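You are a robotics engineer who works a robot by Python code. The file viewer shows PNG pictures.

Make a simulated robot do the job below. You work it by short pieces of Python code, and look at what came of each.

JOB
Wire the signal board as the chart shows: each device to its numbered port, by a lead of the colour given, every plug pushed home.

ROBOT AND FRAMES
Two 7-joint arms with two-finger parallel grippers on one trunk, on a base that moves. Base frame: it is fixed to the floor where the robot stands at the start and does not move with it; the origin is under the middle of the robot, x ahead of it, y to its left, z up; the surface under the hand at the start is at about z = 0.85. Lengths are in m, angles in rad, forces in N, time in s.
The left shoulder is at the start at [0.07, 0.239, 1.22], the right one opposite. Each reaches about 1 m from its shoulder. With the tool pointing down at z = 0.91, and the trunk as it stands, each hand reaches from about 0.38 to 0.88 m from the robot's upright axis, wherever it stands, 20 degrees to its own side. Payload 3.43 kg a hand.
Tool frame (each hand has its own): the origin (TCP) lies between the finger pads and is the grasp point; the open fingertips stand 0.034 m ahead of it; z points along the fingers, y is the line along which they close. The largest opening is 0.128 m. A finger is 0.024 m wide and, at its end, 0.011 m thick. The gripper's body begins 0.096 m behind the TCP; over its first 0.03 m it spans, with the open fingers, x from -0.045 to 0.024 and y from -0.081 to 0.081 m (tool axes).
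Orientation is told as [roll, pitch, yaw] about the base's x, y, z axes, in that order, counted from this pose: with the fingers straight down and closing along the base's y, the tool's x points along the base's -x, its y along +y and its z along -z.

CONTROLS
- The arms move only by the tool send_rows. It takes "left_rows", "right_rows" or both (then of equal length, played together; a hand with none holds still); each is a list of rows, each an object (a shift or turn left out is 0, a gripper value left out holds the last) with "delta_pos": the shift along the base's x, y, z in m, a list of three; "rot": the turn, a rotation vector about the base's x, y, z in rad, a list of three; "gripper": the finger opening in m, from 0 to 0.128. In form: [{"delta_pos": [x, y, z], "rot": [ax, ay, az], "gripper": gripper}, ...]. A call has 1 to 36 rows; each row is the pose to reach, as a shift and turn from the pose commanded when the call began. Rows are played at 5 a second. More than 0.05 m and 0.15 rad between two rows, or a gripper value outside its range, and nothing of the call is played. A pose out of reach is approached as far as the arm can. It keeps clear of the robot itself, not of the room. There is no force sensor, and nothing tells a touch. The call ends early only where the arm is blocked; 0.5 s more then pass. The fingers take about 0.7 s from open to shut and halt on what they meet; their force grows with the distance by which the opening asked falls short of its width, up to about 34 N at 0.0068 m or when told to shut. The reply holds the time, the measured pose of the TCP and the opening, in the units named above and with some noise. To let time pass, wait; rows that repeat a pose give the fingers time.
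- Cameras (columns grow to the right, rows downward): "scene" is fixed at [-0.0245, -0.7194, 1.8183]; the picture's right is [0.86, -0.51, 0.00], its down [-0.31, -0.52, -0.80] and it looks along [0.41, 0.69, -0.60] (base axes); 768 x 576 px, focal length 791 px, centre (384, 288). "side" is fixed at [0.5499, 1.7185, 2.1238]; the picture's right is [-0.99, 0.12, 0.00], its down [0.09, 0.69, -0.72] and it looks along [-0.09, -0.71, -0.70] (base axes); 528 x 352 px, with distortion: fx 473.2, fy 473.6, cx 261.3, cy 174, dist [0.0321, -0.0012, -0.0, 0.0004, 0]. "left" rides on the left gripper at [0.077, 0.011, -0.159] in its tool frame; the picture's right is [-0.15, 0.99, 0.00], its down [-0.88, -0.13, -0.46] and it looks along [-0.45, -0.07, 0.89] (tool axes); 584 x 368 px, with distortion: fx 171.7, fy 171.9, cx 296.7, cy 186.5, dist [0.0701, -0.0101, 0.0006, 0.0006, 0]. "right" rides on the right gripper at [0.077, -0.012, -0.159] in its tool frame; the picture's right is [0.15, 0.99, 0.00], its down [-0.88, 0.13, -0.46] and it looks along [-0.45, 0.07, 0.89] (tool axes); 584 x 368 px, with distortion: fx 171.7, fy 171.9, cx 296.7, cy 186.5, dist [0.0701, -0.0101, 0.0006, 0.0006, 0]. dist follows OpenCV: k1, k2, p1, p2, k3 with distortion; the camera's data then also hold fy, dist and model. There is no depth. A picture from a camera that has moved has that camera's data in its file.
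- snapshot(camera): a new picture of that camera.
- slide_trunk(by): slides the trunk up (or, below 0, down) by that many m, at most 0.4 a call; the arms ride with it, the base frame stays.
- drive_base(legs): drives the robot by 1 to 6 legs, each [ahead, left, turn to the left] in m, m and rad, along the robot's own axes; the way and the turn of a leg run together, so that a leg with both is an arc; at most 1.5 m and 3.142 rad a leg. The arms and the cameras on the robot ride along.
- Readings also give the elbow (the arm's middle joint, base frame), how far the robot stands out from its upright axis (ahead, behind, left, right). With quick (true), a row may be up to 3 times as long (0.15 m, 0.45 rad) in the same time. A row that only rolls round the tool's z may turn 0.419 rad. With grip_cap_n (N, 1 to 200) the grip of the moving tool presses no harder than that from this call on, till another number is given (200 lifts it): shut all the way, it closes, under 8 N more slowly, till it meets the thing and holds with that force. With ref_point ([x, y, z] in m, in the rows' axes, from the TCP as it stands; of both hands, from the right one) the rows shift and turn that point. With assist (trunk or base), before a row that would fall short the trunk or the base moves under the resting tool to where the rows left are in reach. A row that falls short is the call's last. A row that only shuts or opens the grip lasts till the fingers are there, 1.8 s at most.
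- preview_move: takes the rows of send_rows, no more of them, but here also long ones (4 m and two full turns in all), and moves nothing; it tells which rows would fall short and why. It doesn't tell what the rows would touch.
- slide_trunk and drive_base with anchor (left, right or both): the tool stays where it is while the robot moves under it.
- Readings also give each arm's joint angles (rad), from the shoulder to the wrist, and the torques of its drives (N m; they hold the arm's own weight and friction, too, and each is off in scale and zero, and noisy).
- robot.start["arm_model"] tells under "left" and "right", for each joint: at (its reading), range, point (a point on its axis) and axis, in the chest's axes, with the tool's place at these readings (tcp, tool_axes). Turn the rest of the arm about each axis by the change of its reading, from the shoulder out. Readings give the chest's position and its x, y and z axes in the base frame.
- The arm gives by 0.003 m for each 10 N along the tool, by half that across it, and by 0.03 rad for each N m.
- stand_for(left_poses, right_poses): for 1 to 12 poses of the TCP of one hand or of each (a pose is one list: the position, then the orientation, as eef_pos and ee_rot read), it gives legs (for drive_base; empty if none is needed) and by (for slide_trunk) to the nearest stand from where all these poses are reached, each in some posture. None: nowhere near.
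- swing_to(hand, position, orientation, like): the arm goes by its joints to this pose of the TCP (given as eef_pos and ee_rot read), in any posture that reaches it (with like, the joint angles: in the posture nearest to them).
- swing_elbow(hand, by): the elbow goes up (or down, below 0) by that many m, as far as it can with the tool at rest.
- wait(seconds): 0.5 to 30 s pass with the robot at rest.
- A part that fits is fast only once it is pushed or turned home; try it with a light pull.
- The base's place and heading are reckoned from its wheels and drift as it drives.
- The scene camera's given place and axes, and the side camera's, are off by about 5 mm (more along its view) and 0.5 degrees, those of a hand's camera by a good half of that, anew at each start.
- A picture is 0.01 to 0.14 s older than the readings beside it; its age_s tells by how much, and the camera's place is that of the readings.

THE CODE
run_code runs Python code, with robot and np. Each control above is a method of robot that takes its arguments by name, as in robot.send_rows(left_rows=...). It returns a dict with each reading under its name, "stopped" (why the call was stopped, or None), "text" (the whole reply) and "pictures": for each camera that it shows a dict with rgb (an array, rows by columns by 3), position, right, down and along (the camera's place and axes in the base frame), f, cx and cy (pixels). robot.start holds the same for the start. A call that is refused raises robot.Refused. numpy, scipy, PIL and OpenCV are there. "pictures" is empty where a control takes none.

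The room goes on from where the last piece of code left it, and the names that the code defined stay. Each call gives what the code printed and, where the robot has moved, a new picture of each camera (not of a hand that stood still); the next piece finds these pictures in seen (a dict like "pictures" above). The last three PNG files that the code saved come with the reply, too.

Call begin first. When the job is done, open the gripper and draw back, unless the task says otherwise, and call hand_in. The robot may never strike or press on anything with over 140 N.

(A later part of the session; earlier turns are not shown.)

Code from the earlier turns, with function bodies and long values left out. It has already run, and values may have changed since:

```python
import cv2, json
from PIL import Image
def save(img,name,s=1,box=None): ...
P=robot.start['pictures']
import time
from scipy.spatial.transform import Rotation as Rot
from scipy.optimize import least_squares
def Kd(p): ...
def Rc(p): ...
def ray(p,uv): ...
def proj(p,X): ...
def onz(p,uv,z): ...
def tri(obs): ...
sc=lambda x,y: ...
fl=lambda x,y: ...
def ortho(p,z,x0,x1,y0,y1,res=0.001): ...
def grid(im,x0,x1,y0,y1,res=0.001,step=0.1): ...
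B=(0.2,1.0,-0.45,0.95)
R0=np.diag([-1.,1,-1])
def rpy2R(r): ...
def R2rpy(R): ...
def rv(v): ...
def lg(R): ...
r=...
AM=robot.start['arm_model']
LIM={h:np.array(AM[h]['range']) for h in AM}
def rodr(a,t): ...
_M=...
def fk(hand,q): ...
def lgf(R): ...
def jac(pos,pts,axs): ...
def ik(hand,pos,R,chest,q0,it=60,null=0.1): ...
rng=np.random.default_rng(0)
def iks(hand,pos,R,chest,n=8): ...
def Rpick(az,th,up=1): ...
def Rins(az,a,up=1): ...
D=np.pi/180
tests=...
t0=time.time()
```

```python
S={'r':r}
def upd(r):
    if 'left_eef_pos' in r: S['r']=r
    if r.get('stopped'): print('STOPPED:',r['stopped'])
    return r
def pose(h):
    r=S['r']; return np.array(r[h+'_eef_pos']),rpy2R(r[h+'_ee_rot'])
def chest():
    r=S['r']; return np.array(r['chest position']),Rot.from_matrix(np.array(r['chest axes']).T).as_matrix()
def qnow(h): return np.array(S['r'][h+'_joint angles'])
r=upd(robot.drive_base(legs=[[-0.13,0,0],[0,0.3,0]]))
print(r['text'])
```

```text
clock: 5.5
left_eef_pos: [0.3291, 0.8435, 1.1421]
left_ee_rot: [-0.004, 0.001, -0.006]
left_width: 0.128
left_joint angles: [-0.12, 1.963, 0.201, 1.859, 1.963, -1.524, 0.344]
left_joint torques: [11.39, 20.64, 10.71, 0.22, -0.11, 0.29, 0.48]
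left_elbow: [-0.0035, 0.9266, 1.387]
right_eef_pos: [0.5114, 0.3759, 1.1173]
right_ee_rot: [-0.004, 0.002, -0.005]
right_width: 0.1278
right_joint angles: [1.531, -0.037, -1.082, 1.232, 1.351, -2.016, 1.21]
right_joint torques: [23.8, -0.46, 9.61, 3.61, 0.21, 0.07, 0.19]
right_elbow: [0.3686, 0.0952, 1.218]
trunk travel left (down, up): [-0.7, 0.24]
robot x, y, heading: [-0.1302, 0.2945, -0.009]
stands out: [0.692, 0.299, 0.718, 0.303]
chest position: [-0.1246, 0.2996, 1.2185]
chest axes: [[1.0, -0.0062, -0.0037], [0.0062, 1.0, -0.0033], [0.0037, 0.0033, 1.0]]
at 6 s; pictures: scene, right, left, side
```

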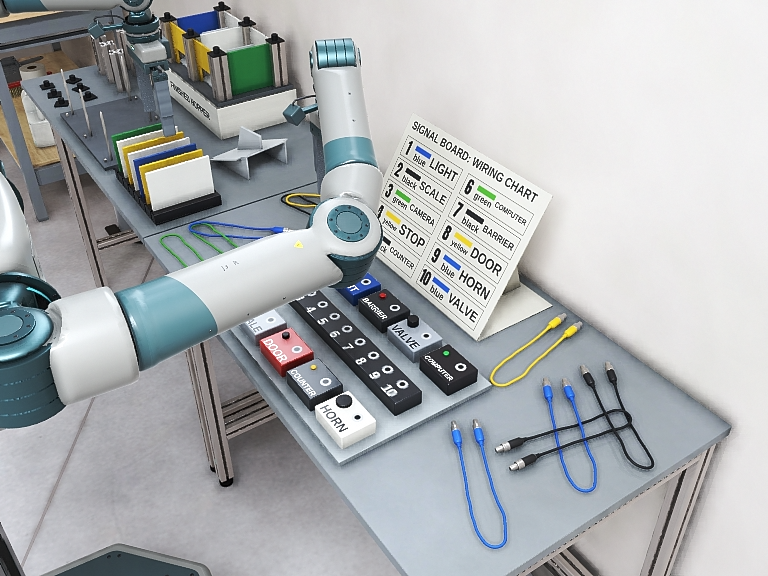

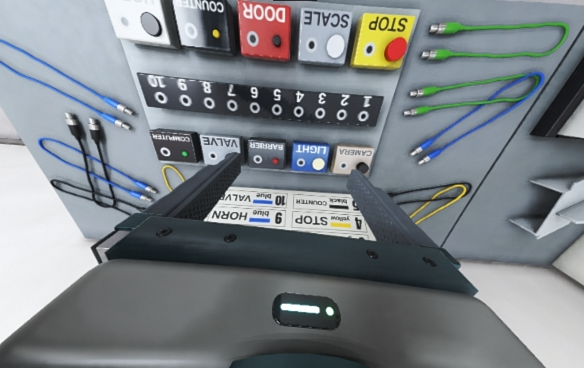

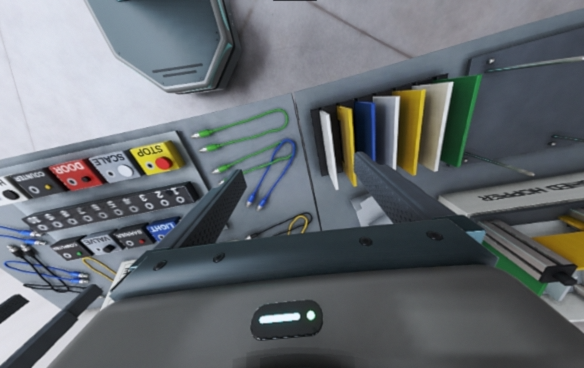

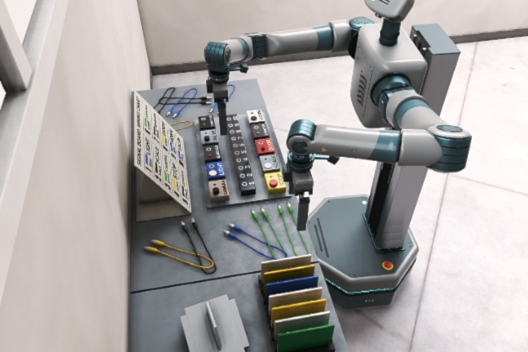

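```python
CMD={h:pose(h) for h in ('left','right')}
def sync(h=None):
    for k in ([h] if h else ['left','right']): CMD[k]=pose(k)
def mkrows(h,wps,step=0.04,astep=0.13):
    p0,Ra=CMD[h]; out=[]; p,R=p0,Ra
    for (p1,R1) in wps:
        p1=np.array(p1,float); R1=R if R1 is None else R1
        w=lg(R1@R.T); n=max(1,int(np.ceil(max(np.linalg.norm(p1-p)/step,np.linalg.norm(w)/astep)-1e-9)))
        for i in range(1,n+1): out.append((p+(p1-p)*i/n,rv(w*i/n)@R))
        p,R=p1,R1
    return out
def torows(h,ps,grip=None):
    p0,Ra=CMD[h]; rows=[]
    for p,R in ps:
        d={'delta_pos':(p-p0).tolist(),'rot':lg(R@Ra.T).tolist()}
        if grip is not None: d['gripper']=float(grip)
        rows.append(d)
    return rows
def path(h,wps,grip=None,step=0.04,astep=0.13,hold=1,v=True,**kw):
    ps=mkrows(h,wps,step,astep); ps+= [ps[-1]]*hold
    while ps:
        # keep each call's total turn under 2.8 rad
        n=0
        while n<min(36,len(ps)) and np.linalg.norm(lg(ps[n][1]@CMD[h][1].T))<2.8: n+=1
        c,ps=ps[:n],ps[n:]
        r=upd(robot.send_rows(**{h+'_rows':torows(h,c,grip)},**kw))
        pm,Rm=pose(h); ep=pm-c[-1][0]; er=lg(Rm@c[-1][1].T)
        if r['stopped']:
            sync(h); print(r['text'][:300]); print(' err',ep,er); return r
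        CMD[h]=c[-1]
    if v: print(h,'at',pm,'err mm',(ep*1e3).round(1),'rot',er.round(3),'w',r[h+'_width'],'q',qnow(h).round(2))
    return r
def go(h,p,R=None,**kw): return path(h,[(p,R)],**kw)
def prev(h,wps):
    ps=mkrows(h,wps,0.12,0.35)
    r=robot.preview_move(**{h+'_rows':torows(h,ps)}); return r['text']
def grip(h,w,n=2,**kw):
    r=upd(robot.send_rows(**{h+'_rows':[{'gripper':float(w)}]*n},**kw)); return r[h+'_width']
def shot(h,n=1):
    ims=[]
    for i in range(n):
        p=dict(robot.snapshot(camera=h)['pictures'][h]); ims.append(p['rgb'].astype(np.float32))
    p['rgb']=np.clip(np.mean(ims,0)+0.5,0,255).astype(np.uint8); p['cam']=h
    if h in ('left','right'): p['tool']=pose(h); p['w']=S['r'][h+'_width']
    return p
def rest(t=0.5): return upd(robot.wait(seconds=t))
VIEWS=[]
print(prev('right',[((0.50,0.15,1.02),R0)]))
r=go('right',(0.50,0.15,1.02),R0); print(r['text']); rest()
v=shot('right',3); VIEWS.append(v)
save(v['rgb'][::-1,::-1].copy(),'a.png',2.5)
a=robot.snapshot(camera='right')['pictures']['right']['rgb'].astype(float);b=robot.snapshot(camera='right')['pictures']['right']['rgb'].astype(float)
print('noise',np.std(a-b))
pm,Rm=v['tool']; print(Rm.T@(v['position']-pm), Rm.T@Rc(v))
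```

```text
every row is in reach
right at [0.4982 0.1474 1.021 ] err mm [-1.8 -2.6  1. ] rot [ 0.003  0.    -0.   ] w 0.1278 q [ 1.51  0.55 -1.39  1.69  1.53 -1.72  1.13]
clock: 8.3
left_eef_pos: [0.3299, 0.8422, 1.1426]
left_ee_rot: [-0.003, 0.001, -0.006]
left_width: 0.128
left_joint angles: [-0.129, 1.95, 0.197, 1.866, 1.946, -1.515, 0.349]
left_joint torques: [11.79, 20.68, 10.0, -0.28, -0.17, 0.21, 0.49]
left_elbow: [-0.0018, 0.9298, 1.386]
right_eef_pos: [0.4982, 0.1474, 1.021]
right_ee_rot: [0.003, 0.0, 0.0]
right_width: 0.1278
right_joint angles: [1.506, 0.545, -1.389, 1.686, 1.531, -1.719, 1.127]
right_joint torques: [21.69, -0.48, 11.63, 2.4, 0.28, 0.17, 0.24]
right_elbow: [0.3219, -0.143, 1.2108]
right joints allow a turn about the tool's z of: [1.92, -4.014]
trunk travel left (down, up): [-0.7, 0.24]
robot x, y, heading: [-0.1303, 0.2944, -0.009]
stands out: [0.679, 0.299, 0.718, 0.508]
chest position: [-0.125, 0.2964, 1.2283]
chest axes: [[1.0, -0.0065, -0.0036], [0.0065, 1.0, -0.0014], [0.0036, 0.0014, 1.0]]
noise 9.096385425142614
[ 0.0768 -0.012  -0.1584] [[ 0.1464 -0.8809 -0.4501]
 [ 0.9892  0.131   0.0655]
 [ 0.0013 -0.4549  0.8906]]
at 9 s; pictures: scene, right, side, a.png
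```

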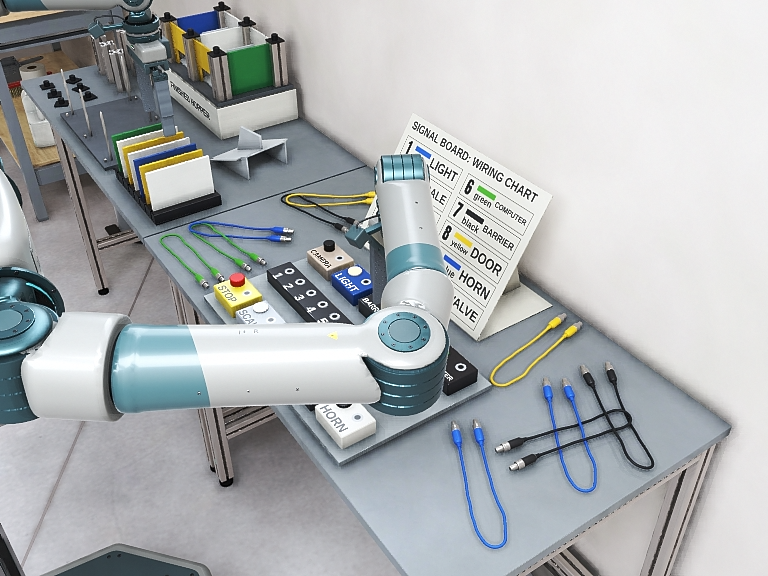

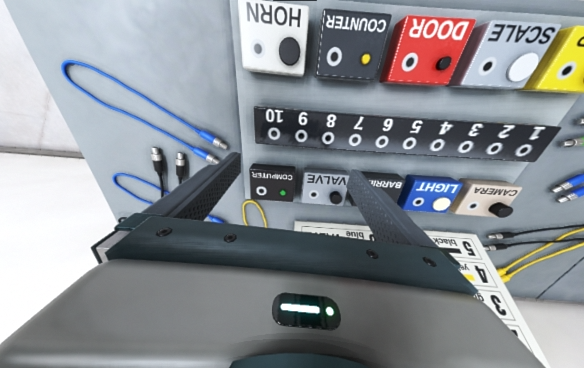

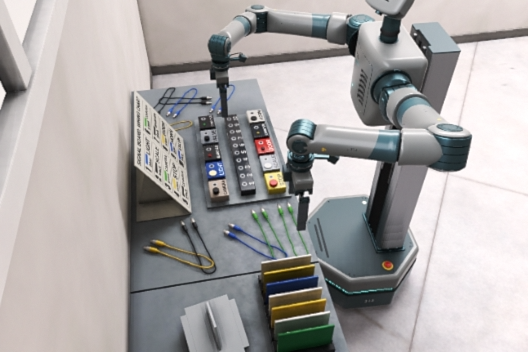

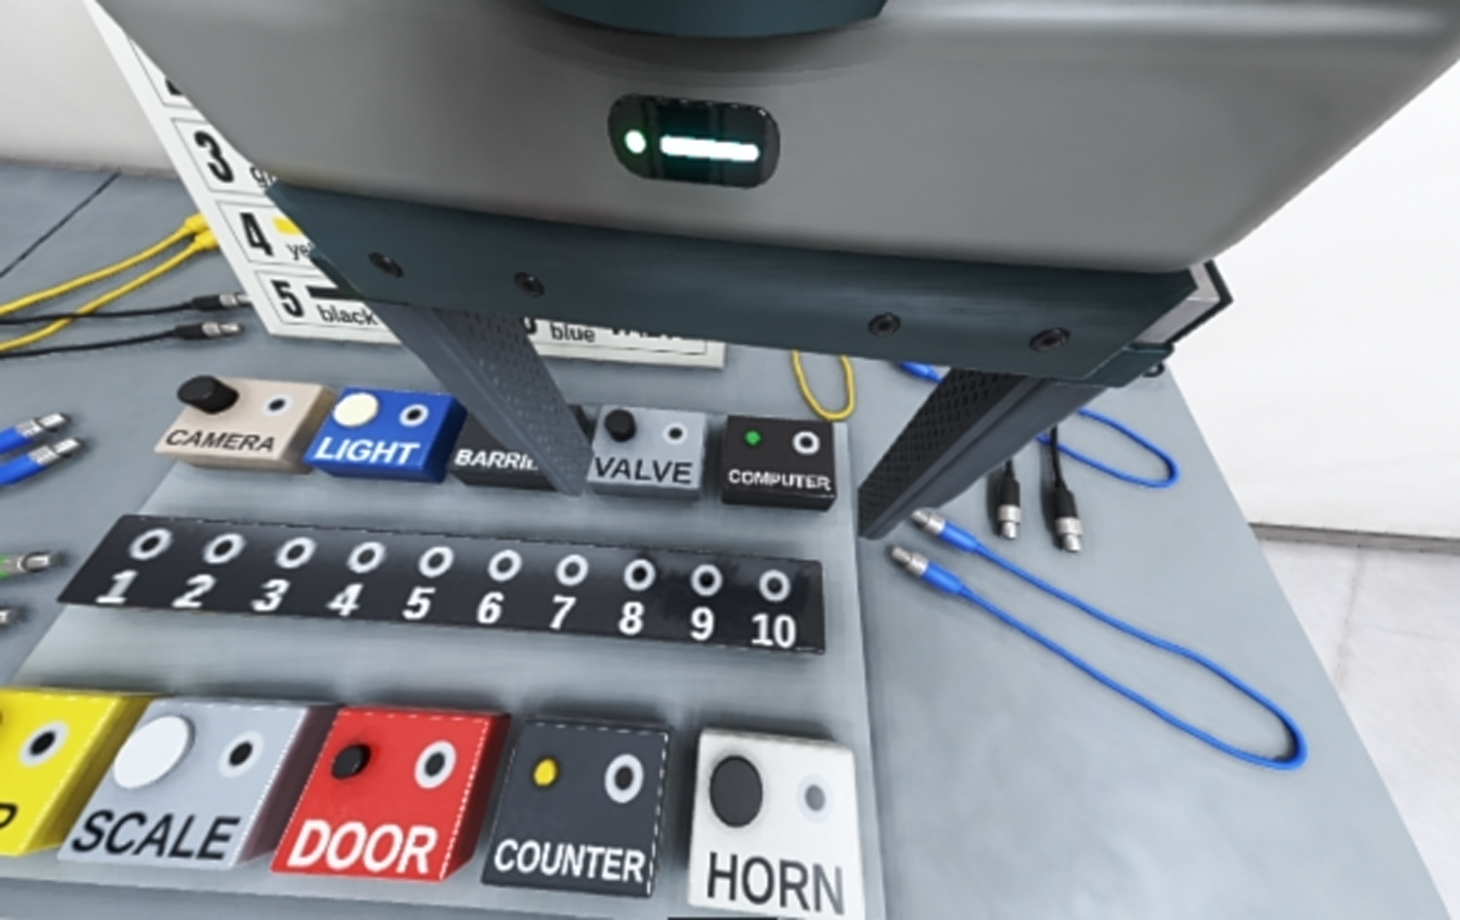

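```python
def fine(h,p,R=None,tol=0.0004,rtol=0.004,n=3,**kw):
    p=np.array(p,float); R=CMD[h][1] if R is None else R
    for i in range(n):
        pm,Rm=pose(h); ep=p-pm; er=lg(R@Rm.T)
        if np.linalg.norm(ep)<tol and np.linalg.norm(er)<rtol: break
        r=path(h,[(CMD[h][0]+ep,rv(er)@CMD[h][1])],v=False,**kw)
        if r['stopped']: break
    pm,Rm=pose(h); return p-pm,lg(R@Rm.T)
def goto(h,p,R=None,v=True,**kw):
    # aim so that the measured pose becomes p,R; keeps CMD equal to the measured pose when far off
    R=CMD[h][1] if R is None else R
    return go(h,p,R,v=v,**kw)
a=[robot.snapshot(camera='right')['pictures']['right']['rgb'].astype(float) for i in range(4)]
print([x.mean().round(2) for x in a],[np.std(a[i]-a[i+1]).round(2) for i in range(3)])
sync()
poses=[((0.42,0.20,1.0),Rins(0,20*D)),((0.50,0.33,1.0),Rins(30*D,20*D)),((0.47,0.30,1.0),Rins(70*D,40*D)),((0.47,0.12,0.99),Rins(90*D,42*D)),((0.55,0.15,0.99),Rins(45*D,40*D)),((0.48,0.12,1.0),Rins(-20*D,0*D))]
print(prev('right',poses))
for p,R in poses:
    r=go('right',p,R)
    if r['stopped']: break
    rest(); VIEWS.append(shot('right',2))
Image.fromarray(np.vstack([np.hstack([v['rgb'][::-1,::-1] for v in VIEWS[i:i+2]]) for i in (1,3,5)])).save('a.png')
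```

```text
[np.float64(127.09), np.float64(135.49), np.float64(137.44), np.float64(141.02)] [np.float64(3.58), np.float64(1.34), np.float64(1.82)]
every row is in reach
right at [0.4222 0.2001 0.9991] err mm [ 2.2  0.1 -0.9] rot [ 0.003  0.    -0.006] w 0.1278 q [ 1.46  0.54 -1.45  2.17  1.17 -1.68  1.59]
right at [0.4994 0.3308 1.0013] err mm [-0.6  0.8  1.3] rot [-0.001 -0.002 -0.001] w 0.1278 q [ 1.48  0.3  -1.46  1.77  1.22 -1.46  0.94]
right at [0.4726 0.2991 0.9995] err mm [ 2.6 -0.9 -0.5] rot [-0.002  0.001 -0.001] w 0.1278 q [ 1.34  0.6  -1.4   1.95  1.33 -0.98  0.12]
right at [0.4692 0.1216 0.9906] err mm [-0.8  1.6  0.6] rot [ 0.003  0.003 -0.   ] w 0.1278 q [ 1.26  0.91 -1.29  1.78  1.92 -1.12 -0.84]
right at [0.5502 0.1492 0.9902] err mm [ 0.2 -0.8  0.2] rot [ 0.001 -0.001 -0.005] w 0.1278 q [ 1.32  0.82 -1.38  1.9   1.19 -0.96  0.35]
right at [0.4799 0.1205 1.0001] err mm [-0.1  0.5  0.1] rot [-0.003  0.001 -0.002] w 0.1278 q [ 1.47  0.62 -1.41  1.77  1.51 -1.69  1.48]
at 24 s; pictures: scene, right, side, a.png
```

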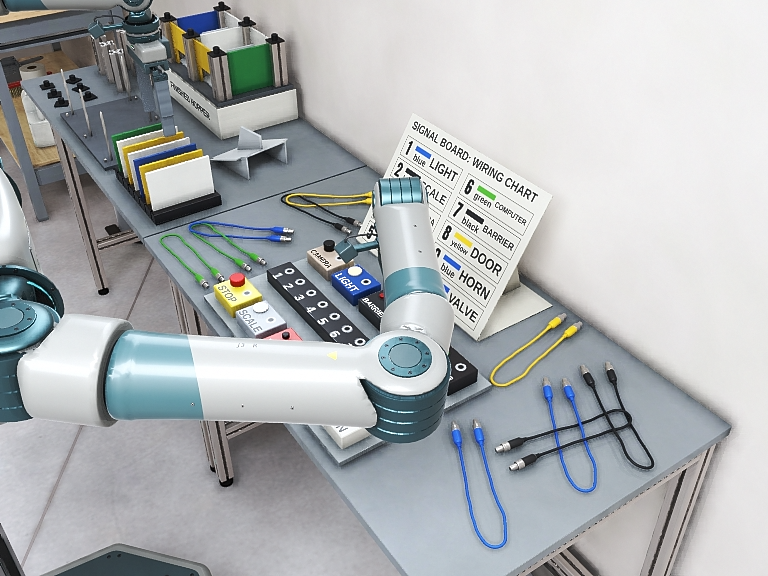

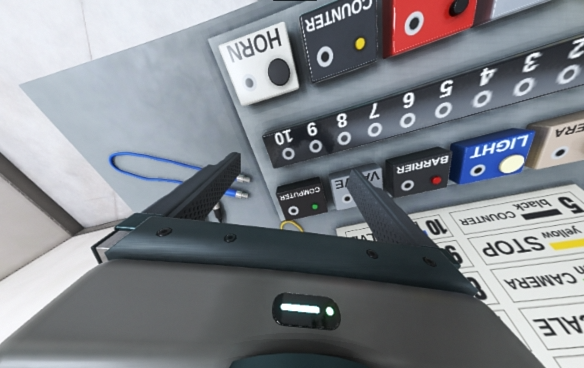

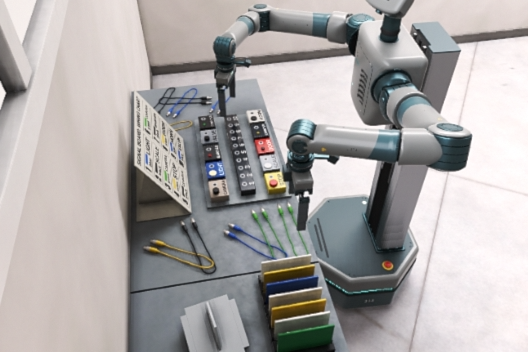

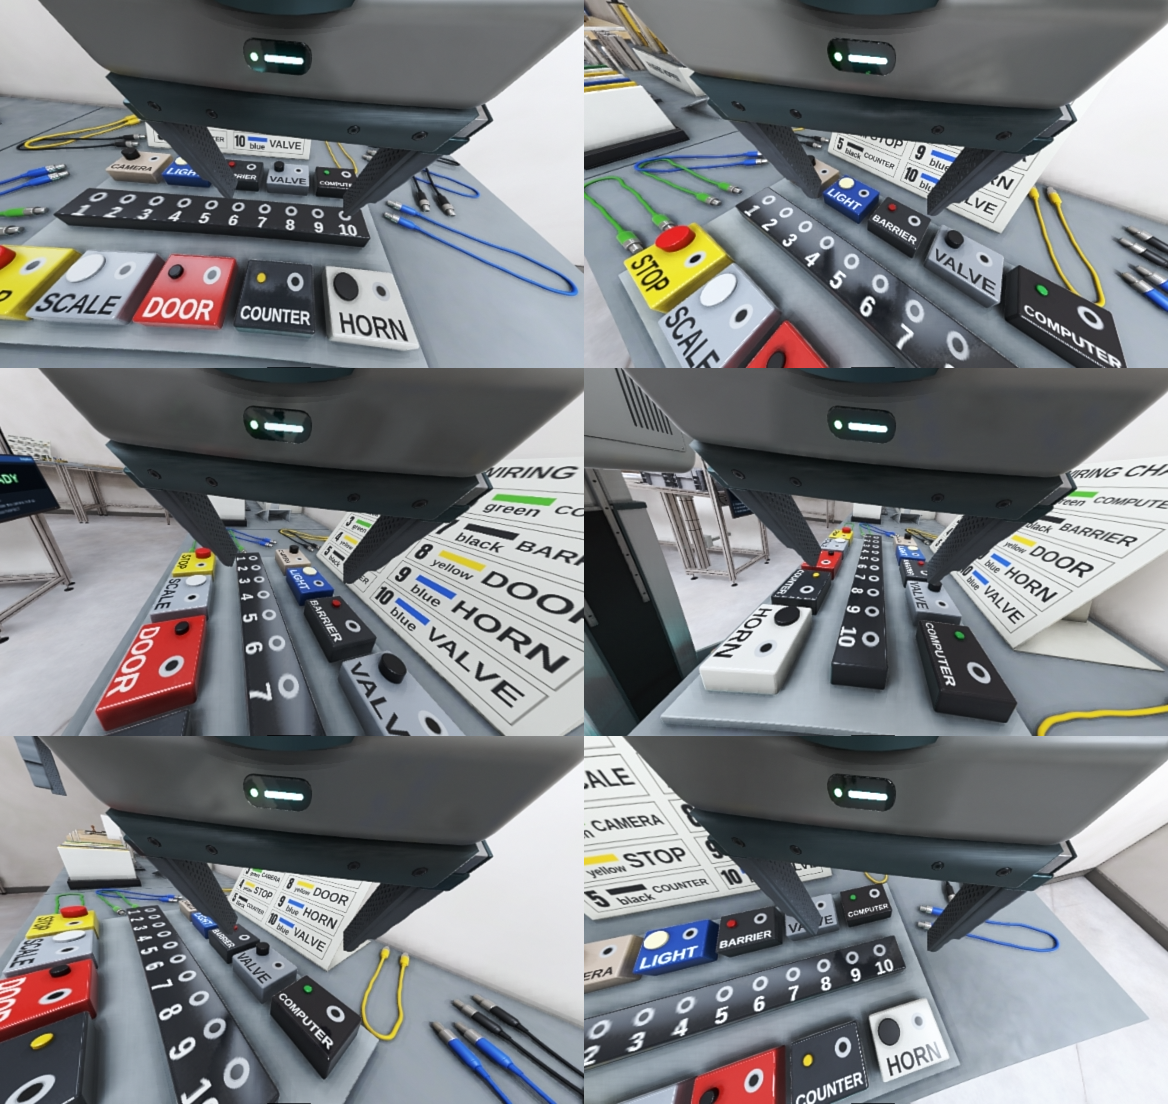

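```python
r=go('right',(0.42,-0.12,1.08),R0); rest(); VIEWS.append(shot('right',2))
poses=[((0.46,0.70,1.10),R0),((0.50,0.45,1.02),R0),((0.42,0.40,1.0),Rins(0,20*D)),((0.50,0.27,1.0),Rins(-30*D,20*D)),((0.47,0.30,1.0),Rins(-70*D,40*D)),((0.47,0.46,0.99),Rins(-90*D,42*D)),((0.55,0.42,0.99),Rins(-45*D,40*D)),((0.48,0.46,1.0),Rins(20*D,0*D))]
print(prev('left',poses))
n0=len(VIEWS)
for p,R in poses:
    r=go('left',p,R)
    if r['stopped']: break
    rest(); VIEWS.append(shot('left',2))
Image.fromarray(np.vstack([np.hstack([v['rgb'][::-1,::-1] for v in VIEWS[i:i+2]]) for i in range(n0,n0+8,2)])).save('a.png')
```

```text
right at [ 0.4184 -0.1204  1.0811] err mm [-1.6 -0.4  1.1] rot [ 0.004 -0.002 -0.002] w 0.1278 q [ 1.55  1.12 -1.3   1.87  1.63 -1.8   0.75]
left hand would fall short: row 5, 6, 7, 8, 9, 10, 11, 12, 19, 20 (row 5: joint 1, 2 at its end (1 is at the shoulder); short by 0.038 m and 0.0 rad; another posture of the arm reaches the last pose; with assist the robot looks for a place from which the rows are in reach)
left at [0.4583 0.6985 1.1   ] err mm [-1.7 -1.5  0. ] rot [0.003 0.002 0.003] w 0.128 q [-0.69  2.34  0.49  1.74  2.12 -1.17  0.51]
left at [0.4933 0.4833 1.0317] err mm [-6.7 33.3 11.7] rot [0.004 0.002 0.003] w 0.128 q [-1.16  2.56  1.06  1.73  1.88 -1.26  1.02]
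left at [0.4117 0.4351 1.0154] err mm [-8.3 35.1 15.4] rot [-0.003 -0.004  0.002] w 0.128 q [-1.12  2.56  1.04  2.26  1.32 -1.16  1.72]
left at [0.4159 0.4266 1.0142] err mm [-84.1 156.6  14.2] rot [0.002 0.004 0.491] w 0.128 q [-1.15  2.56  1.08  2.24  1.33 -1.18  1.67]
left at [0.3848 0.4584 1.0179] err mm [-85.2 158.4  17.9] rot [-0.065  0.155  0.46 ] w 0.128 q [-0.94  2.25  0.67  2.37  1.03 -0.43  1.03]
left at [0.3839 0.6189 1.0056] err mm [-86.1 158.9  15.6] rot [-0.     0.184  0.451] w 0.128 q [-0.65  2.49 -0.19  2.03  0.58  0.59  1.03]
left at [0.467  0.5795 1.0061] err mm [-83.  159.5  16.1] rot [-0.12   0.124  0.458] w 0.128 q [-0.79  2.26  0.37  2.2   0.82 -0.38  1.46]
left at [0.3973 0.6171 1.0167] err mm [-82.7 157.1  16.7] rot [0.157 0.059 0.46 ] w 0.128 q [-0.84  2.45  0.57  2.    1.94 -1.12  1.73]
at 45 s; pictures: scene, right, left, side, a.png
```

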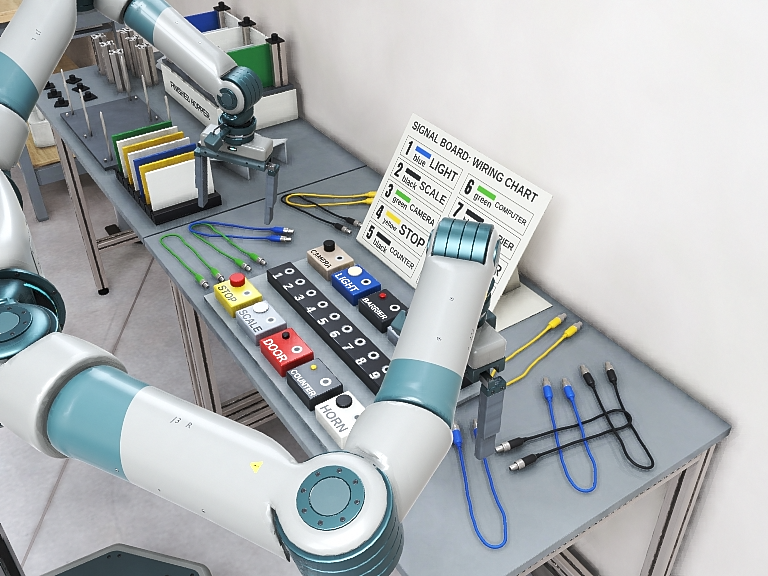

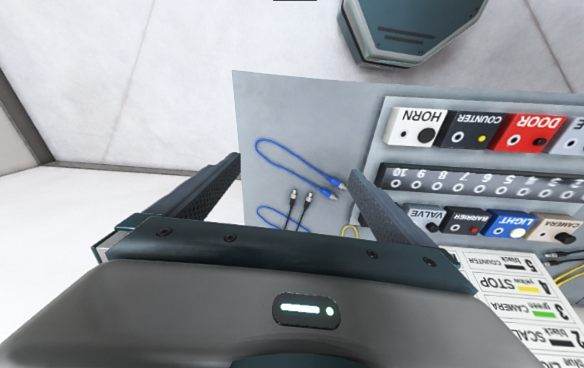

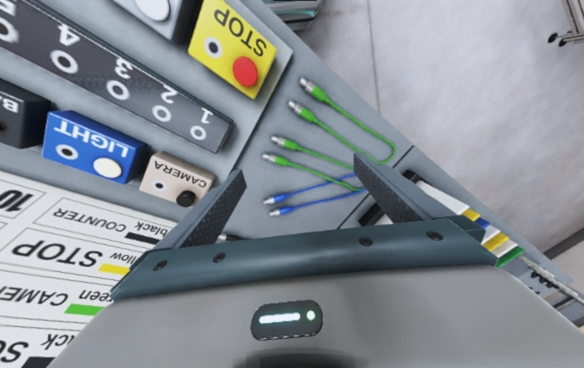

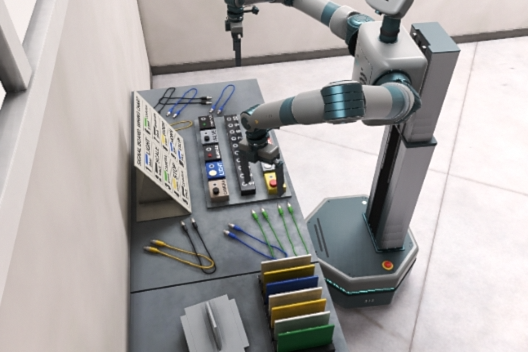

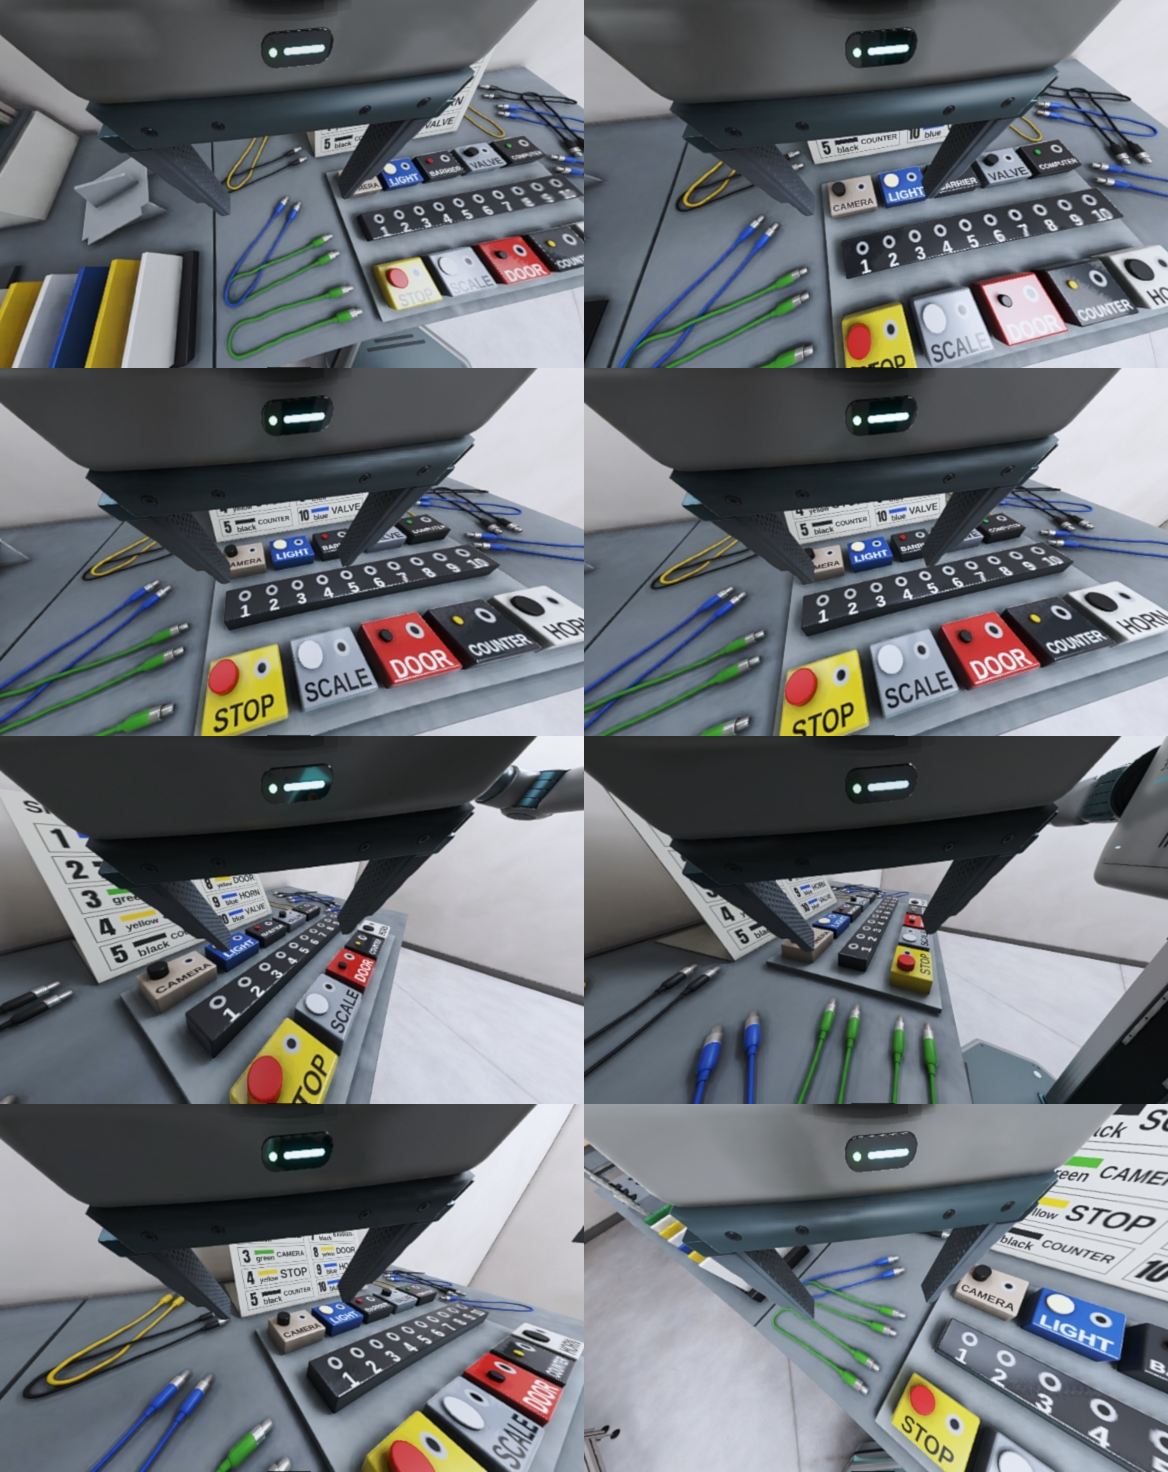

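```python
class Abort(Exception): pass
def path(h,wps,grip=None,step=0.04,astep=0.13,hold=1,v=True,check=True,maxerr=0.006,**kw):
    if check:
        t=prev(h,wps)
        if 'every row is in reach' not in t: raise Abort('preview: '+t)
    ps=mkrows(h,wps,step,astep); ps+= [ps[-1]]*hold
    while ps:
        n=0
        while n<min(36,len(ps)) and np.linalg.norm(lg(ps[n][1]@CMD[h][1].T))<2.8: n+=1
        c,ps=ps[:n],ps[n:]
        r=upd(robot.send_rows(**{h+'_rows':torows(h,c,grip)},**kw))
        pm,Rm=pose(h); ep=pm-c[-1][0]; er=lg(Rm@c[-1][1].T)
        extra=[l for l in r['text'].split('\n') if not l.startswith(('clock','left_','right_','trunk travel','robot x','stands out','chest')) and 'joints allow' not in l]
        if extra: print('MSG',extra)
        if r['stopped'] or np.linalg.norm(ep)>maxerr or np.linalg.norm(er)>0.05:
            sync(h); raise Abort('move off: stopped=%s err %s %s at %s'%(r['stopped'],ep,er,pm))
        CMD[h]=c[-1]
    if v: print(h,'at',pm,'err mm',(ep*1e3).round(1),'rot',er.round(3),'w',r[h+'_width'],'q',qnow(h).round(2))
    return r
def swing(h,p,R,like=None):
    kw={} if like is None else {'like':[float(x) for x in like]}
    r=upd(robot.swing_to(hand=h,position=[float(x) for x in p],orientation=[float(x) for x in R2rpy(R)],**kw))
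    CMD[h]=(np.array(p,float),R); pm,Rm=pose(h)
    print('swing',h,pm,'err',(pm-p).round(4),lg(Rm@R.T).round(3),'q',qnow(h).round(2))
    if np.linalg.norm(pm-p)>0.005 or r['stopped']: sync(h); raise Abort('swing off')
    return r
sync()
go('left',(0.42,0.64,1.13),Rins(20*D,0))
tp,tR=np.array((0.48,0.55,1.13)),Rins(0,15*D)
s=iks('left',tp,tR,chest(),12)
for o in s: print(round(o[1],2),o[0].round(2),o[2][3])
q,e,m,pts=ik('left',tp,tR,chest(),[1.3,0.7,-1.3,1.9,1.2,-1.5,1.2]);print(q,e,m,pts[3])
```

```text
left at [0.4211 0.6379 1.1284] err mm [ 1.1 -2.1 -1.6] rot [-0.004 -0.005  0.001] w 0.128 q [-0.7   2.28  0.72  1.9   2.04 -1.3   1.1 ]
0.49 [ 1.9   0.86 -1.66  1.93  1.6  -1.52  1.08] [0.2331 0.8308 1.3258]
0.49 [ 1.9   0.86 -1.66  1.93 -1.54  1.52 -2.06] [0.2335 0.8308 1.3247]
0.17 [-0.83  2.4   0.89  1.93  1.8  -1.14  1.03] [0.204  0.7983 1.4388]
[ 1.9694  0.8534 -1.7564  1.9336  1.6266 -1.4617  1.0757] 1.576213700060856e-16 0.5454777297169016 [0.2285 0.8291 1.343 ]
at 47 s; pictures: scene, left, side
```

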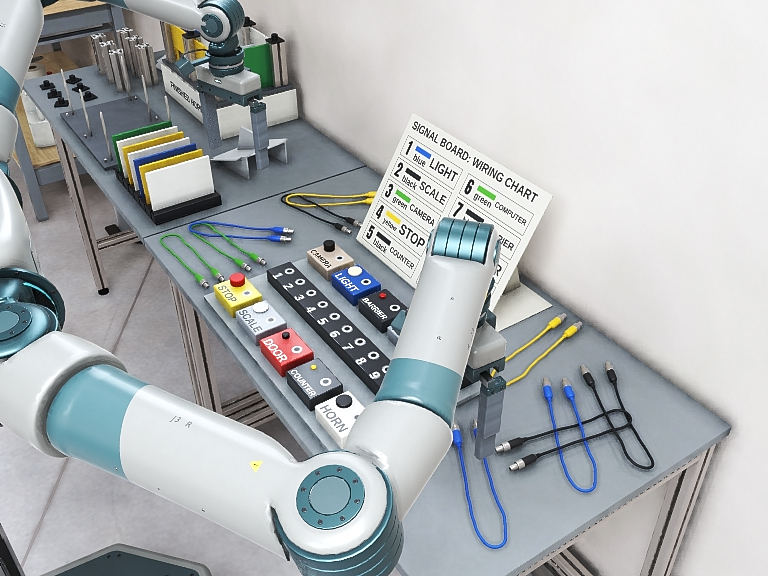

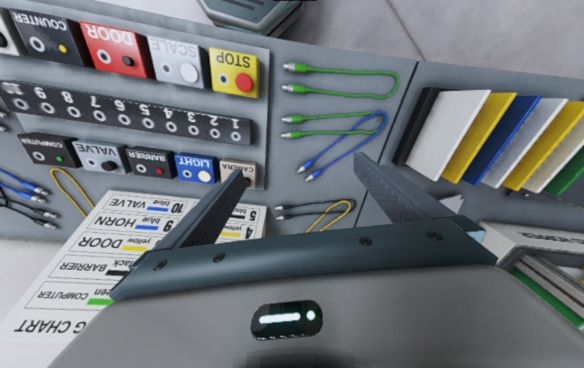

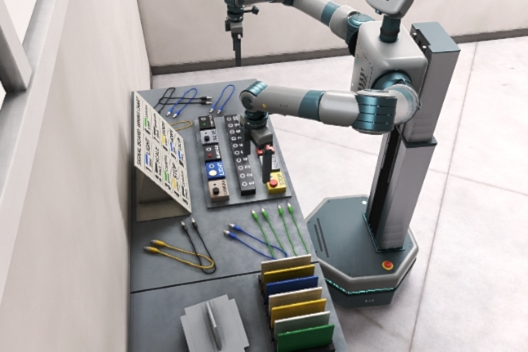

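```python
swing('left',(0.43,0.60,1.16),Rins(0,10*D),like=[1.9,0.9,-1.7,2.0,1.6,-1.5,1.08])
poses=[((0.50,0.45,1.02),R0),((0.42,0.40,1.0),Rins(0,20*D)),((0.50,0.27,1.0),Rins(-30*D,20*D)),((0.47,0.30,1.0),Rins(-70*D,40*D)),((0.47,0.46,0.99),Rins(-90*D,42*D)),((0.55,0.42,0.99),Rins(-45*D,40*D)),((0.48,0.46,1.0),Rins(20*D,0*D))]
print(prev('left',poses))
n0=len(VIEWS)
for p,R in poses:
    r=go('left',p,R)
    rest(); VIEWS.append(shot('left',2))
```

```text
swing left [0.43   0.5998 1.16  ] err [ 0.     -0.0002  0.    ] [-0.001  0.002 -0.003] q [ 1.94  0.98 -1.58  1.99  1.73 -1.66  1.02]
every row is in reach
left at [0.5008 0.4515 1.0202] err mm [0.8 1.5 0.2] rot [0.    0.001 0.   ] w 0.128 q [ 1.7   0.58 -1.69  1.69  1.67 -1.51  1.11]
left at [0.4178 0.3988 1.0019] err mm [-2.2 -1.2  1.9] rot [0.001 0.003 0.005] w 0.128 q [ 1.72  0.57 -1.76  2.21  1.26 -1.44  1.68]
left at [0.4997 0.2719 1.0012] err mm [-0.3  1.9  1.2] rot [0.003 0.    0.006] w 0.128 q [ 1.66  0.34 -1.72  1.81  1.33 -1.24  1.01]
left at [0.4708 0.2995 1.002 ] err mm [ 0.8 -0.5  2. ] rot [-0.002 -0.002  0.   ] w 0.128 q [ 1.52  0.65 -1.66  1.98  1.37 -0.78  0.18]
left at [0.4712 0.4619 0.99  ] err mm [1.2 1.9 0. ] rot [-0.002  0.    -0.   ] w 0.128 q [ 1.4   0.93 -1.52  1.78  2.   -0.97 -0.9 ]
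left at [0.5522 0.4197 0.9895] err mm [ 2.2 -0.3 -0.5] rot [-0.001  0.007 -0.002] w 0.128 q [ 1.53  0.8  -1.68  1.91  1.2  -0.8   0.47]
left at [0.4797 0.4595 1.0007] err mm [-0.3 -0.5  0.7] rot [ 0.004 -0.002 -0.   ] w 0.128 q [ 1.67  0.62 -1.69  1.78  1.63 -1.49  1.51]
at 72 s; pictures: scene, left, side
```

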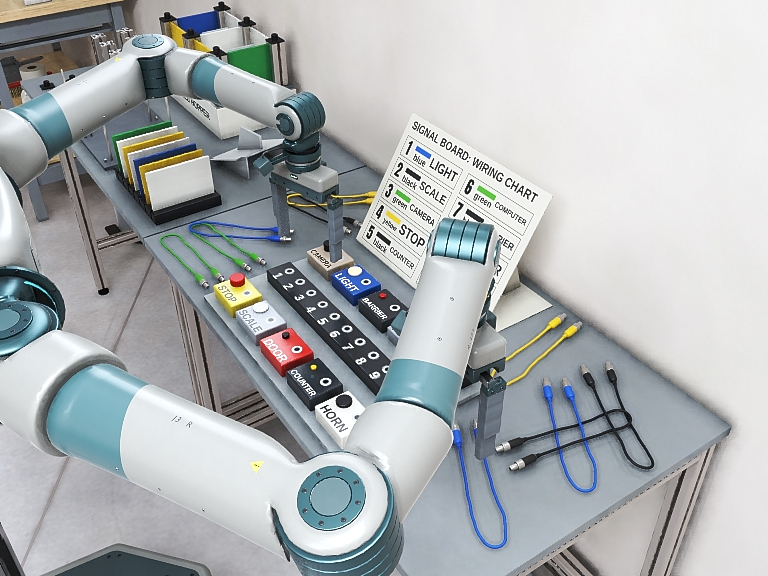

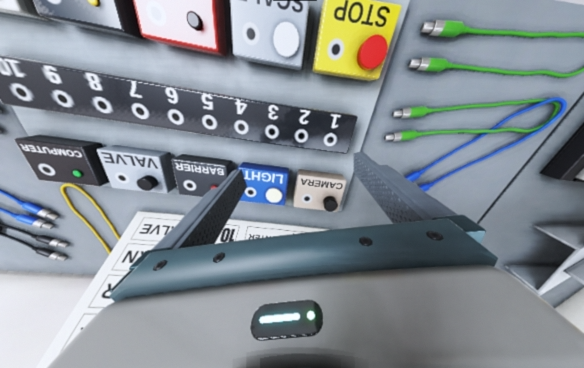

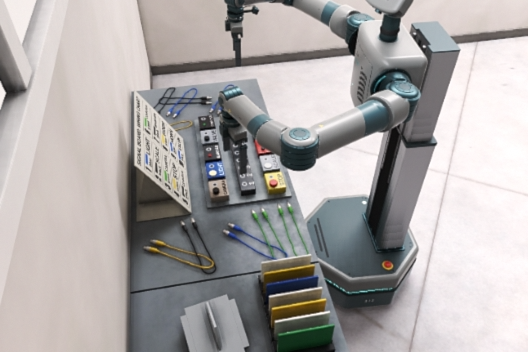

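```python
from scipy.optimize import minimize
from scipy.ndimage import map_coordinates
FAR=['CAMERA','LIGHT','BARRIER','VALVE','COMPUTER'];NEAR=['STOP','SCALE','DOOR','COUNTER','HORN']
SO={}
for i in range(10): SO['p%d'%(i+1)]=np.array([0.458+0.0023*i,0.497-0.044*i,0.887])
for i in range(5):
    SO[FAR[i]]=np.array([0.568+0.006*i,0.486-0.101*i,0.887]); SO[NEAR[i]]=np.array([0.358+0.006*i,0.472-0.101*i,0.887])
CAL={'left':np.zeros(6),'right':np.zeros(6),'scene':np.zeros(6),'side':np.zeros(6)}
def cal(p,c=None):
    c=CAL[p['cam']] if c is None else c
    R=Rc(p); q=dict(p); q['position']=np.array(p['position'])+R@c[:3]; R2=R@rv(c[3:6])
    q['right'],q['down'],q['along']=R2.T; return q
def gray(p): return cv2.cvtColor(p['rgb'],cv2.COLOR_RGB2GRAY).astype(np.float32)
def patch(p,g,X,half,res):
    a=np.arange(-half,half+res/2,res); A,Bb=np.meshgrid(a,a,indexing='ij')
    uv=proj(p,np.c_[X[0]+A.ravel(),X[1]+Bb.ravel(),np.full(A.size,X[2])]).reshape(A.shape+(2,)).astype(np.float32)
    return cv2.remap(g,uv[...,0],uv[...,1],cv2.INTER_CUBIC,borderMode=cv2.BORDER_REPLICATE),uv
def detect(p,X,search=0.012,dark=False):
    Xc=Rc(p).T@(X-p['position'])
    if Xc[2]<0.03 or np.hypot(*Xc[:2])>2.1*Xc[2]: return None
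    uv=proj(p,X)
    if not(12<uv[0]<p['rgb'].shape[1]-12 and 12<uv[1]<p['rgb'].shape[0]-12): return None
    J=np.c_[proj(p,X+[.001,0,0])-uv,proj(p,X+[0,.001,0])-uv]; sv=np.linalg.svd(J)[1]
    if sv[1]<0.25: return None
    g=gray(p); res=0.0005
    im,_=patch(p,g,X,search+0.012,res)
    a=np.arange(-0.012,0.012+res/2,res); rr=np.hypot(*np.meshgrid(a,a))
    T=((rr>0.0052)&((rr<0.0105)|(not dark))).astype(np.float32); T=cv2.GaussianBlur(T,(0,0),2)
    M=(rr<(0.012 if dark else 0.009)).astype(np.float32)
    sc_=cv2.matchTemplate(im,T,cv2.TM_CCOEFF_NORMED,mask=M); sc_[~np.isfinite(sc_)]=0
    i,j=np.unravel_index(sc_.argmax(),sc_.shape)
    X1=X+[i*res-search,j*res-search,0]
    a=np.arange(-0.0125,0.0126,0.0005);A,Bb=np.meshgrid(a,a);m=np.hypot(A,Bb)<0.0125;off=np.c_[A[m],Bb[m],0*A[m]]
    def f(d):
        u=proj(p,X1+[d[0]*1e-3,d[1]*1e-3,0]+off); val=map_coordinates(g,[u[:,1],u[:,0]],order=1,mode='nearest')
        return (val-val[::-1])/(val.std()+1)
    o=least_squares(f,[0,0],diff_step=None,x_scale=1,jac=lambda d:np.c_[(f(d+[.1,0])-f(d-[.1,0]))/.2,(f(d+[0,.1])-f(d-[0,.1]))/.2],max_nfev=12)
    X2=X1+[o.x[0]*1e-3,o.x[1]*1e-3,0]
    return dict(X=X2,uv=proj(p,X2),score=float(sc_.max()),asym=float(np.sqrt(np.mean(o.fun**2))),sv=sv)
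DARK=set(['p%d'%i for i in range(1,11)]+['LIGHT','BARRIER','COMPUTER','COUNTER','DOOR'])
def collect(views,search):
    obs=[]
    for i,v in enumerate(views):
        p=cal(v)
        for n,X in SO.items():
            d=detect(p,X,search,n in DARK)
            if d and d['score']>0.7 and d['asym']<0.45: obs.append((i,n,d['uv'],d))
    return obs
names=list(SO)
def ba(views,obs,perview=False):
    x0=np.r_[np.ravel([SO[n] for n in names]),CAL['left'],CAL['right']]
    byv={}
    for o in obs: byv.setdefault(o[0],[]).append(o)
    def f(x):
        Xs=x[:60].reshape(20,3); out=[]
        for i,os in byv.items():
            v=views[i]; p=cal(v,x[60:66] if v['cam']=='left' else x[66:72])
            out.append((proj(p,Xs[[names.index(o[1]) for o in os]])-np.array([o[2] for o in os])).ravel())
        out.append(x[60:72]/np.array([.003]*3+[.006]*3+[.003]*3+[.006]*3)*0.3)
        return np.concatenate(out)
    o=least_squares(f,x0,loss='soft_l1',f_scale=0.4,x_scale=0.001)
    for k,n in enumerate(names): SO[n]=o.x[3*k:3*k+3]
    CAL['left']=o.x[60:66];CAL['right']=o.x[66:72]
    res=o.fun[:-12].reshape(-1,2);k=0
    for i,os in byv.items():
        rr=res[k:k+len(os)];k+=len(os)
        if perview: print(i,views[i]['cam'],len(os),'mean',rr.mean(0).round(2),'sd',rr.std(0).round(2))
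    print('rms',np.sqrt((res**2).mean()),np.median(np.abs(res)),CAL['left'],CAL['right'])
t0=time.time()
obs=collect(VIEWS,0.014);print(len(obs));ba(VIEWS,obs)
obs=collect(VIEWS,0.005);print(len(obs));ba(VIEWS,obs,True)
for n in names: print(n,SO[n],sum(o[1]==n for o in obs))
print(time.time()-t0)
```

```text
277
rms 0.4045186383050321 0.19152728790886897 [ 0.0001 -0.0014  0.0033 -0.0098 -0.003  -0.0016] [ 0.0013  0.0009  0.0015 -0.0029  0.0023 -0.0032]
280
0 right 19 mean [ 0.11 -0.01] sd [0.17 0.16]
1 right 18 mean [-0.95  0.1 ] sd [0.29 0.16]
2 right 14 mean [0.42 0.43] sd [0.57 0.42]
3 right 5 mean [-0.1  -0.16] sd [0.15 0.13]
4 right 8 mean [0.18 0.04] sd [0.22 0.13]
5 right 8 mean [ 0.38 -0.36] sd [0.14 0.15]
6 right 15 mean [-0.09 -0.19] sd [0.31 0.37]
7 right 9 mean [-0.14  0.06] sd [0.2  0.09]
8 left 18 mean [-0.46 -0.01] sd [0.28 0.14]
9 left 17 mean [ 0.05 -0.19] sd [0.1 0.1]
10 left 16 mean [0.53 0.42] sd [0.14 0.07]
11 left 17 mean [-0.05  0.13] sd [0.12 0.12]
12 left 9 mean [-0.09  0.22] sd [0.2  0.14]
13 left 1 mean [ 0.22 -0.85] sd [0. 0.]
14 left 8 mean [-0.07 -0.07] sd [0.35 0.09]
15 left 7 mean [ 0.06 -0.01] sd [0.13 0.13]
16 left 18 mean [0.51 0.16] sd [0.48 0.23]
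17 left 17 mean [0.09 0.06] sd [0.09 0.06]
18 left 13 mean [-0.15  0.43] sd [0.32 0.2 ]
19 left 11 mean [-0.47 -0.44] sd [0.41 0.18]
20 left 6 mean [ 0.3  -0.94] sd [0.18 0.23]
21 left 9 mean [-0.12 -0.08] sd [0.46 0.34]
22 left 17 mean [-0.09 -0.34] sd [0.15 0.13]
rms 0.407708354581435 0.1933217098028308 [ 0.0002 -0.0015  0.0034 -0.0097 -0.0035 -0.0018] [ 0.0013  0.001   0.0015 -0.0028  0.0022 -0.0032]
p1 [0.4518 0.5035 0.8912] 14
p2 [0.4551 0.4596 0.8908] 13
p3 [0.4583 0.4156 0.8908] 16
p4 [0.4614 0.3716 0.8911] 17
p5 [0.4645 0.3275 0.8912] 17
p6 [0.4675 0.2836 0.8914] 15
p7 [0.4704 0.2397 0.8916] 16
p8 [0.4735 0.1956 0.8916] 15
p9 [0.4767 0.152  0.8919] 14
p10 [0.4796 0.108  0.8919] 12
CAMERA [0.5603 0.4928 0.8912] 17
STOP [0.3504 0.4786 0.891 ] 14
LIGHT [0.5673 0.3928 0.8914] 15
SCALE [0.3573 0.3789 0.8912] 14
BARRIER [0.5741 0.293  0.8916] 11
DOOR [0.3644 0.2787 0.8913] 16
VALVE [0.5812 0.1928 0.8923] 11
COUNTER [0.3714 0.1788 0.8914] 12
COMPUTER [0.5875 0.0933 0.8927] 11
HORN [0.3783 0.0791 0.8919] 10
43.87702202796936
at 72 s; pictures: none, as the robot has not moved
```

```python
def board_local(g):
    L={}
    for i in range(10): L['p%d'%(i+1)]=np.array([0,-(i-4.5)*g[0],0])
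    for i in range(5):
        L[FAR[i]]=np.array([g[2],-(i-2)*g[1]+g[4],g[5]]); L[NEAR[i]]=np.array([g[3],-(i-2)*g[1]+g[4],g[5]])
    return L
def place(L,b): 
    R=rv(b[3:6]); return {n:R@L[n]+b[:3] for n in L}
def pert(p,c):
    # small change of a hand camera pose: shift in base axes, turn about the wrist
    q=dict(p); R=Rc(p); W=p['position']-0.06*R[:,2]; dR=rv(c[3:6])
    q['position']=W+dR@(p['position']-W)+c[:3]; q['right'],q['down'],q['along']=(dR@R).T; return q
byv={}
for o in obs: byv.setdefault(o[0],[]).append(o)
ids=list(byv)
def f(x):
    Ls=place(board_local(x[:6]),x[6:12]);out=[]
    for k,i in enumerate(ids):
        v=VIEWS[i];c=x[24+6*k:30+6*k];p=pert(cal(v,x[12:18] if v['cam']=='left' else x[18:24]),c)
        out.append((proj(p,np.array([Ls[o[1]] for o in byv[i]]))-np.array([o[2] for o in byv[i]])).ravel()/0.12)
    out.append(x[12:24]/np.array([.003]*3+[.006]*3+[.003]*3+[.006]*3))
    out.append((x[24:].reshape(-1,6)/np.array([.0007]*3+[.002]*3)).ravel())
    return np.concatenate(out)
x0=np.r_[0.044,0.1,0.108,-0.102,-0.02,0, 0.466,0.3055,0.8913,0,0,0.07,CAL['left'],CAL['right'],np.zeros(6*len(ids))]
o=least_squares(f,x0,loss='soft_l1',f_scale=2,x_scale=0.001,max_nfev=15)
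x=o.x; print(x[:6],x[6:12],x[12:18],x[18:24]); n=2*len(obs); print('rms px',np.sqrt(np.mean(o.fun[:n]**2))*0.12,np.median(np.abs(o.fun[:n]))*0.12)
print((x[24:].reshape(-1,6)*1e3).round(1))
GB=x[:6].copy();BP=x[6:12].copy();CAL['left']=x[12:18].copy();CAL['right']=x[18:24].copy()
BL=board_local(GB); SO=place(BL,BP)
go('left',(0.40,0.66,1.02),Rins(0,0)); go('left',(0.42,0.66,0.925),Rins(0,0)); rest()
v1=shot('left',3)
Bx=(0.25,0.60,0.55,0.87)
Image.fromarray(grid(ortho(cal(v1),0.858,*Bx,res=0.0003),*Bx,res=0.0003,step=0.05)).save('a.png')
```

```text
[ 0.044   0.1     0.1069 -0.1029 -0.02    0.0001] [ 0.4658  0.306   0.8915  0.0018 -0.001   0.069 ] [-0.0011  0.      0.0037 -0.0049  0.0002  0.0011] [ 0.0016 -0.      0.0017 -0.0056  0.0021 -0.0018]
rms px 0.06482296289976826 0.034495400883940874
[[-0.2 -0.   0.1  1.1  0.2 -0.1]
 [ 0.4 -0.5  0.1 -0.9  0.1 -0.8]
 [ 0.3  1.3 -1.  -0.  -0.9  0.2]
 [ 0.4  0.1  0.   0.7 -0.1  0.7]
 [ 0.2 -0.   0.3  0.1  0.8  0.4]
 [-0.9  0.3 -0.7  0.8 -0.5 -0.8]
 [-0.5 -0.3  1.3  0.   0.5  0.9]
 [ 0.1  0.1  0.1 -0.2  1.2  0.1]
 [ 0.2  0.3  1.4 -2.4 -0.3  0. ]
 [ 0.5  0.2 -0.2 -1.2  1.7  0.5]
 [ 0.2  0.9  1.2  0.7 -1.1 -1.1]
 [-0.3 -0.3  0.4  0.4 -1.2  0.4]
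 [ 0.3 -0.7 -0.1 -0.3 -1.  -0.1]
 [ 0.1  0.3 -0.3  1.3  0.2  0.5]
 [-0.5 -0.5  0.7  0.7 -1.   1. ]
 [ 0.2 -0.   0.5 -0.8  0.1  0.4]
 [ 0.5 -0.3 -0.7  0.9  0.2  0.5]
 [-0.1  0.8 -0.3 -1.1 -1.5 -1. ]
 [-0.5 -0.   0.2 -0.3 -0.4  1.5]
 [-0.4 -0.4 -1.7  0.5  0.2  0.1]
 [ 0.5 -0.1 -1.   0.3 -0.6  0.1]
 [-0.  -0.8 -0.2  1.8 -0.  -1.2]
 [-0.5 -0.  -0.1 -0.2  0.   0.7]]
left at [0.4002 0.6605 1.0187] err mm [ 0.2  0.5 -1.3] rot [-0.006 -0.     0.   ] w 0.128 q [ 1.71  1.12 -1.68  2.01  1.63 -1.55  0.9 ]
left at [0.4179 0.6635 0.9231] err mm [-2.1  3.5 -1.9] rot [-0.004  0.002  0.001] w 0.128 q [ 1.59  1.08 -1.78  1.94  1.51 -1.38  0.87]
at 75 s; pictures: scene, left, side, a.png
```

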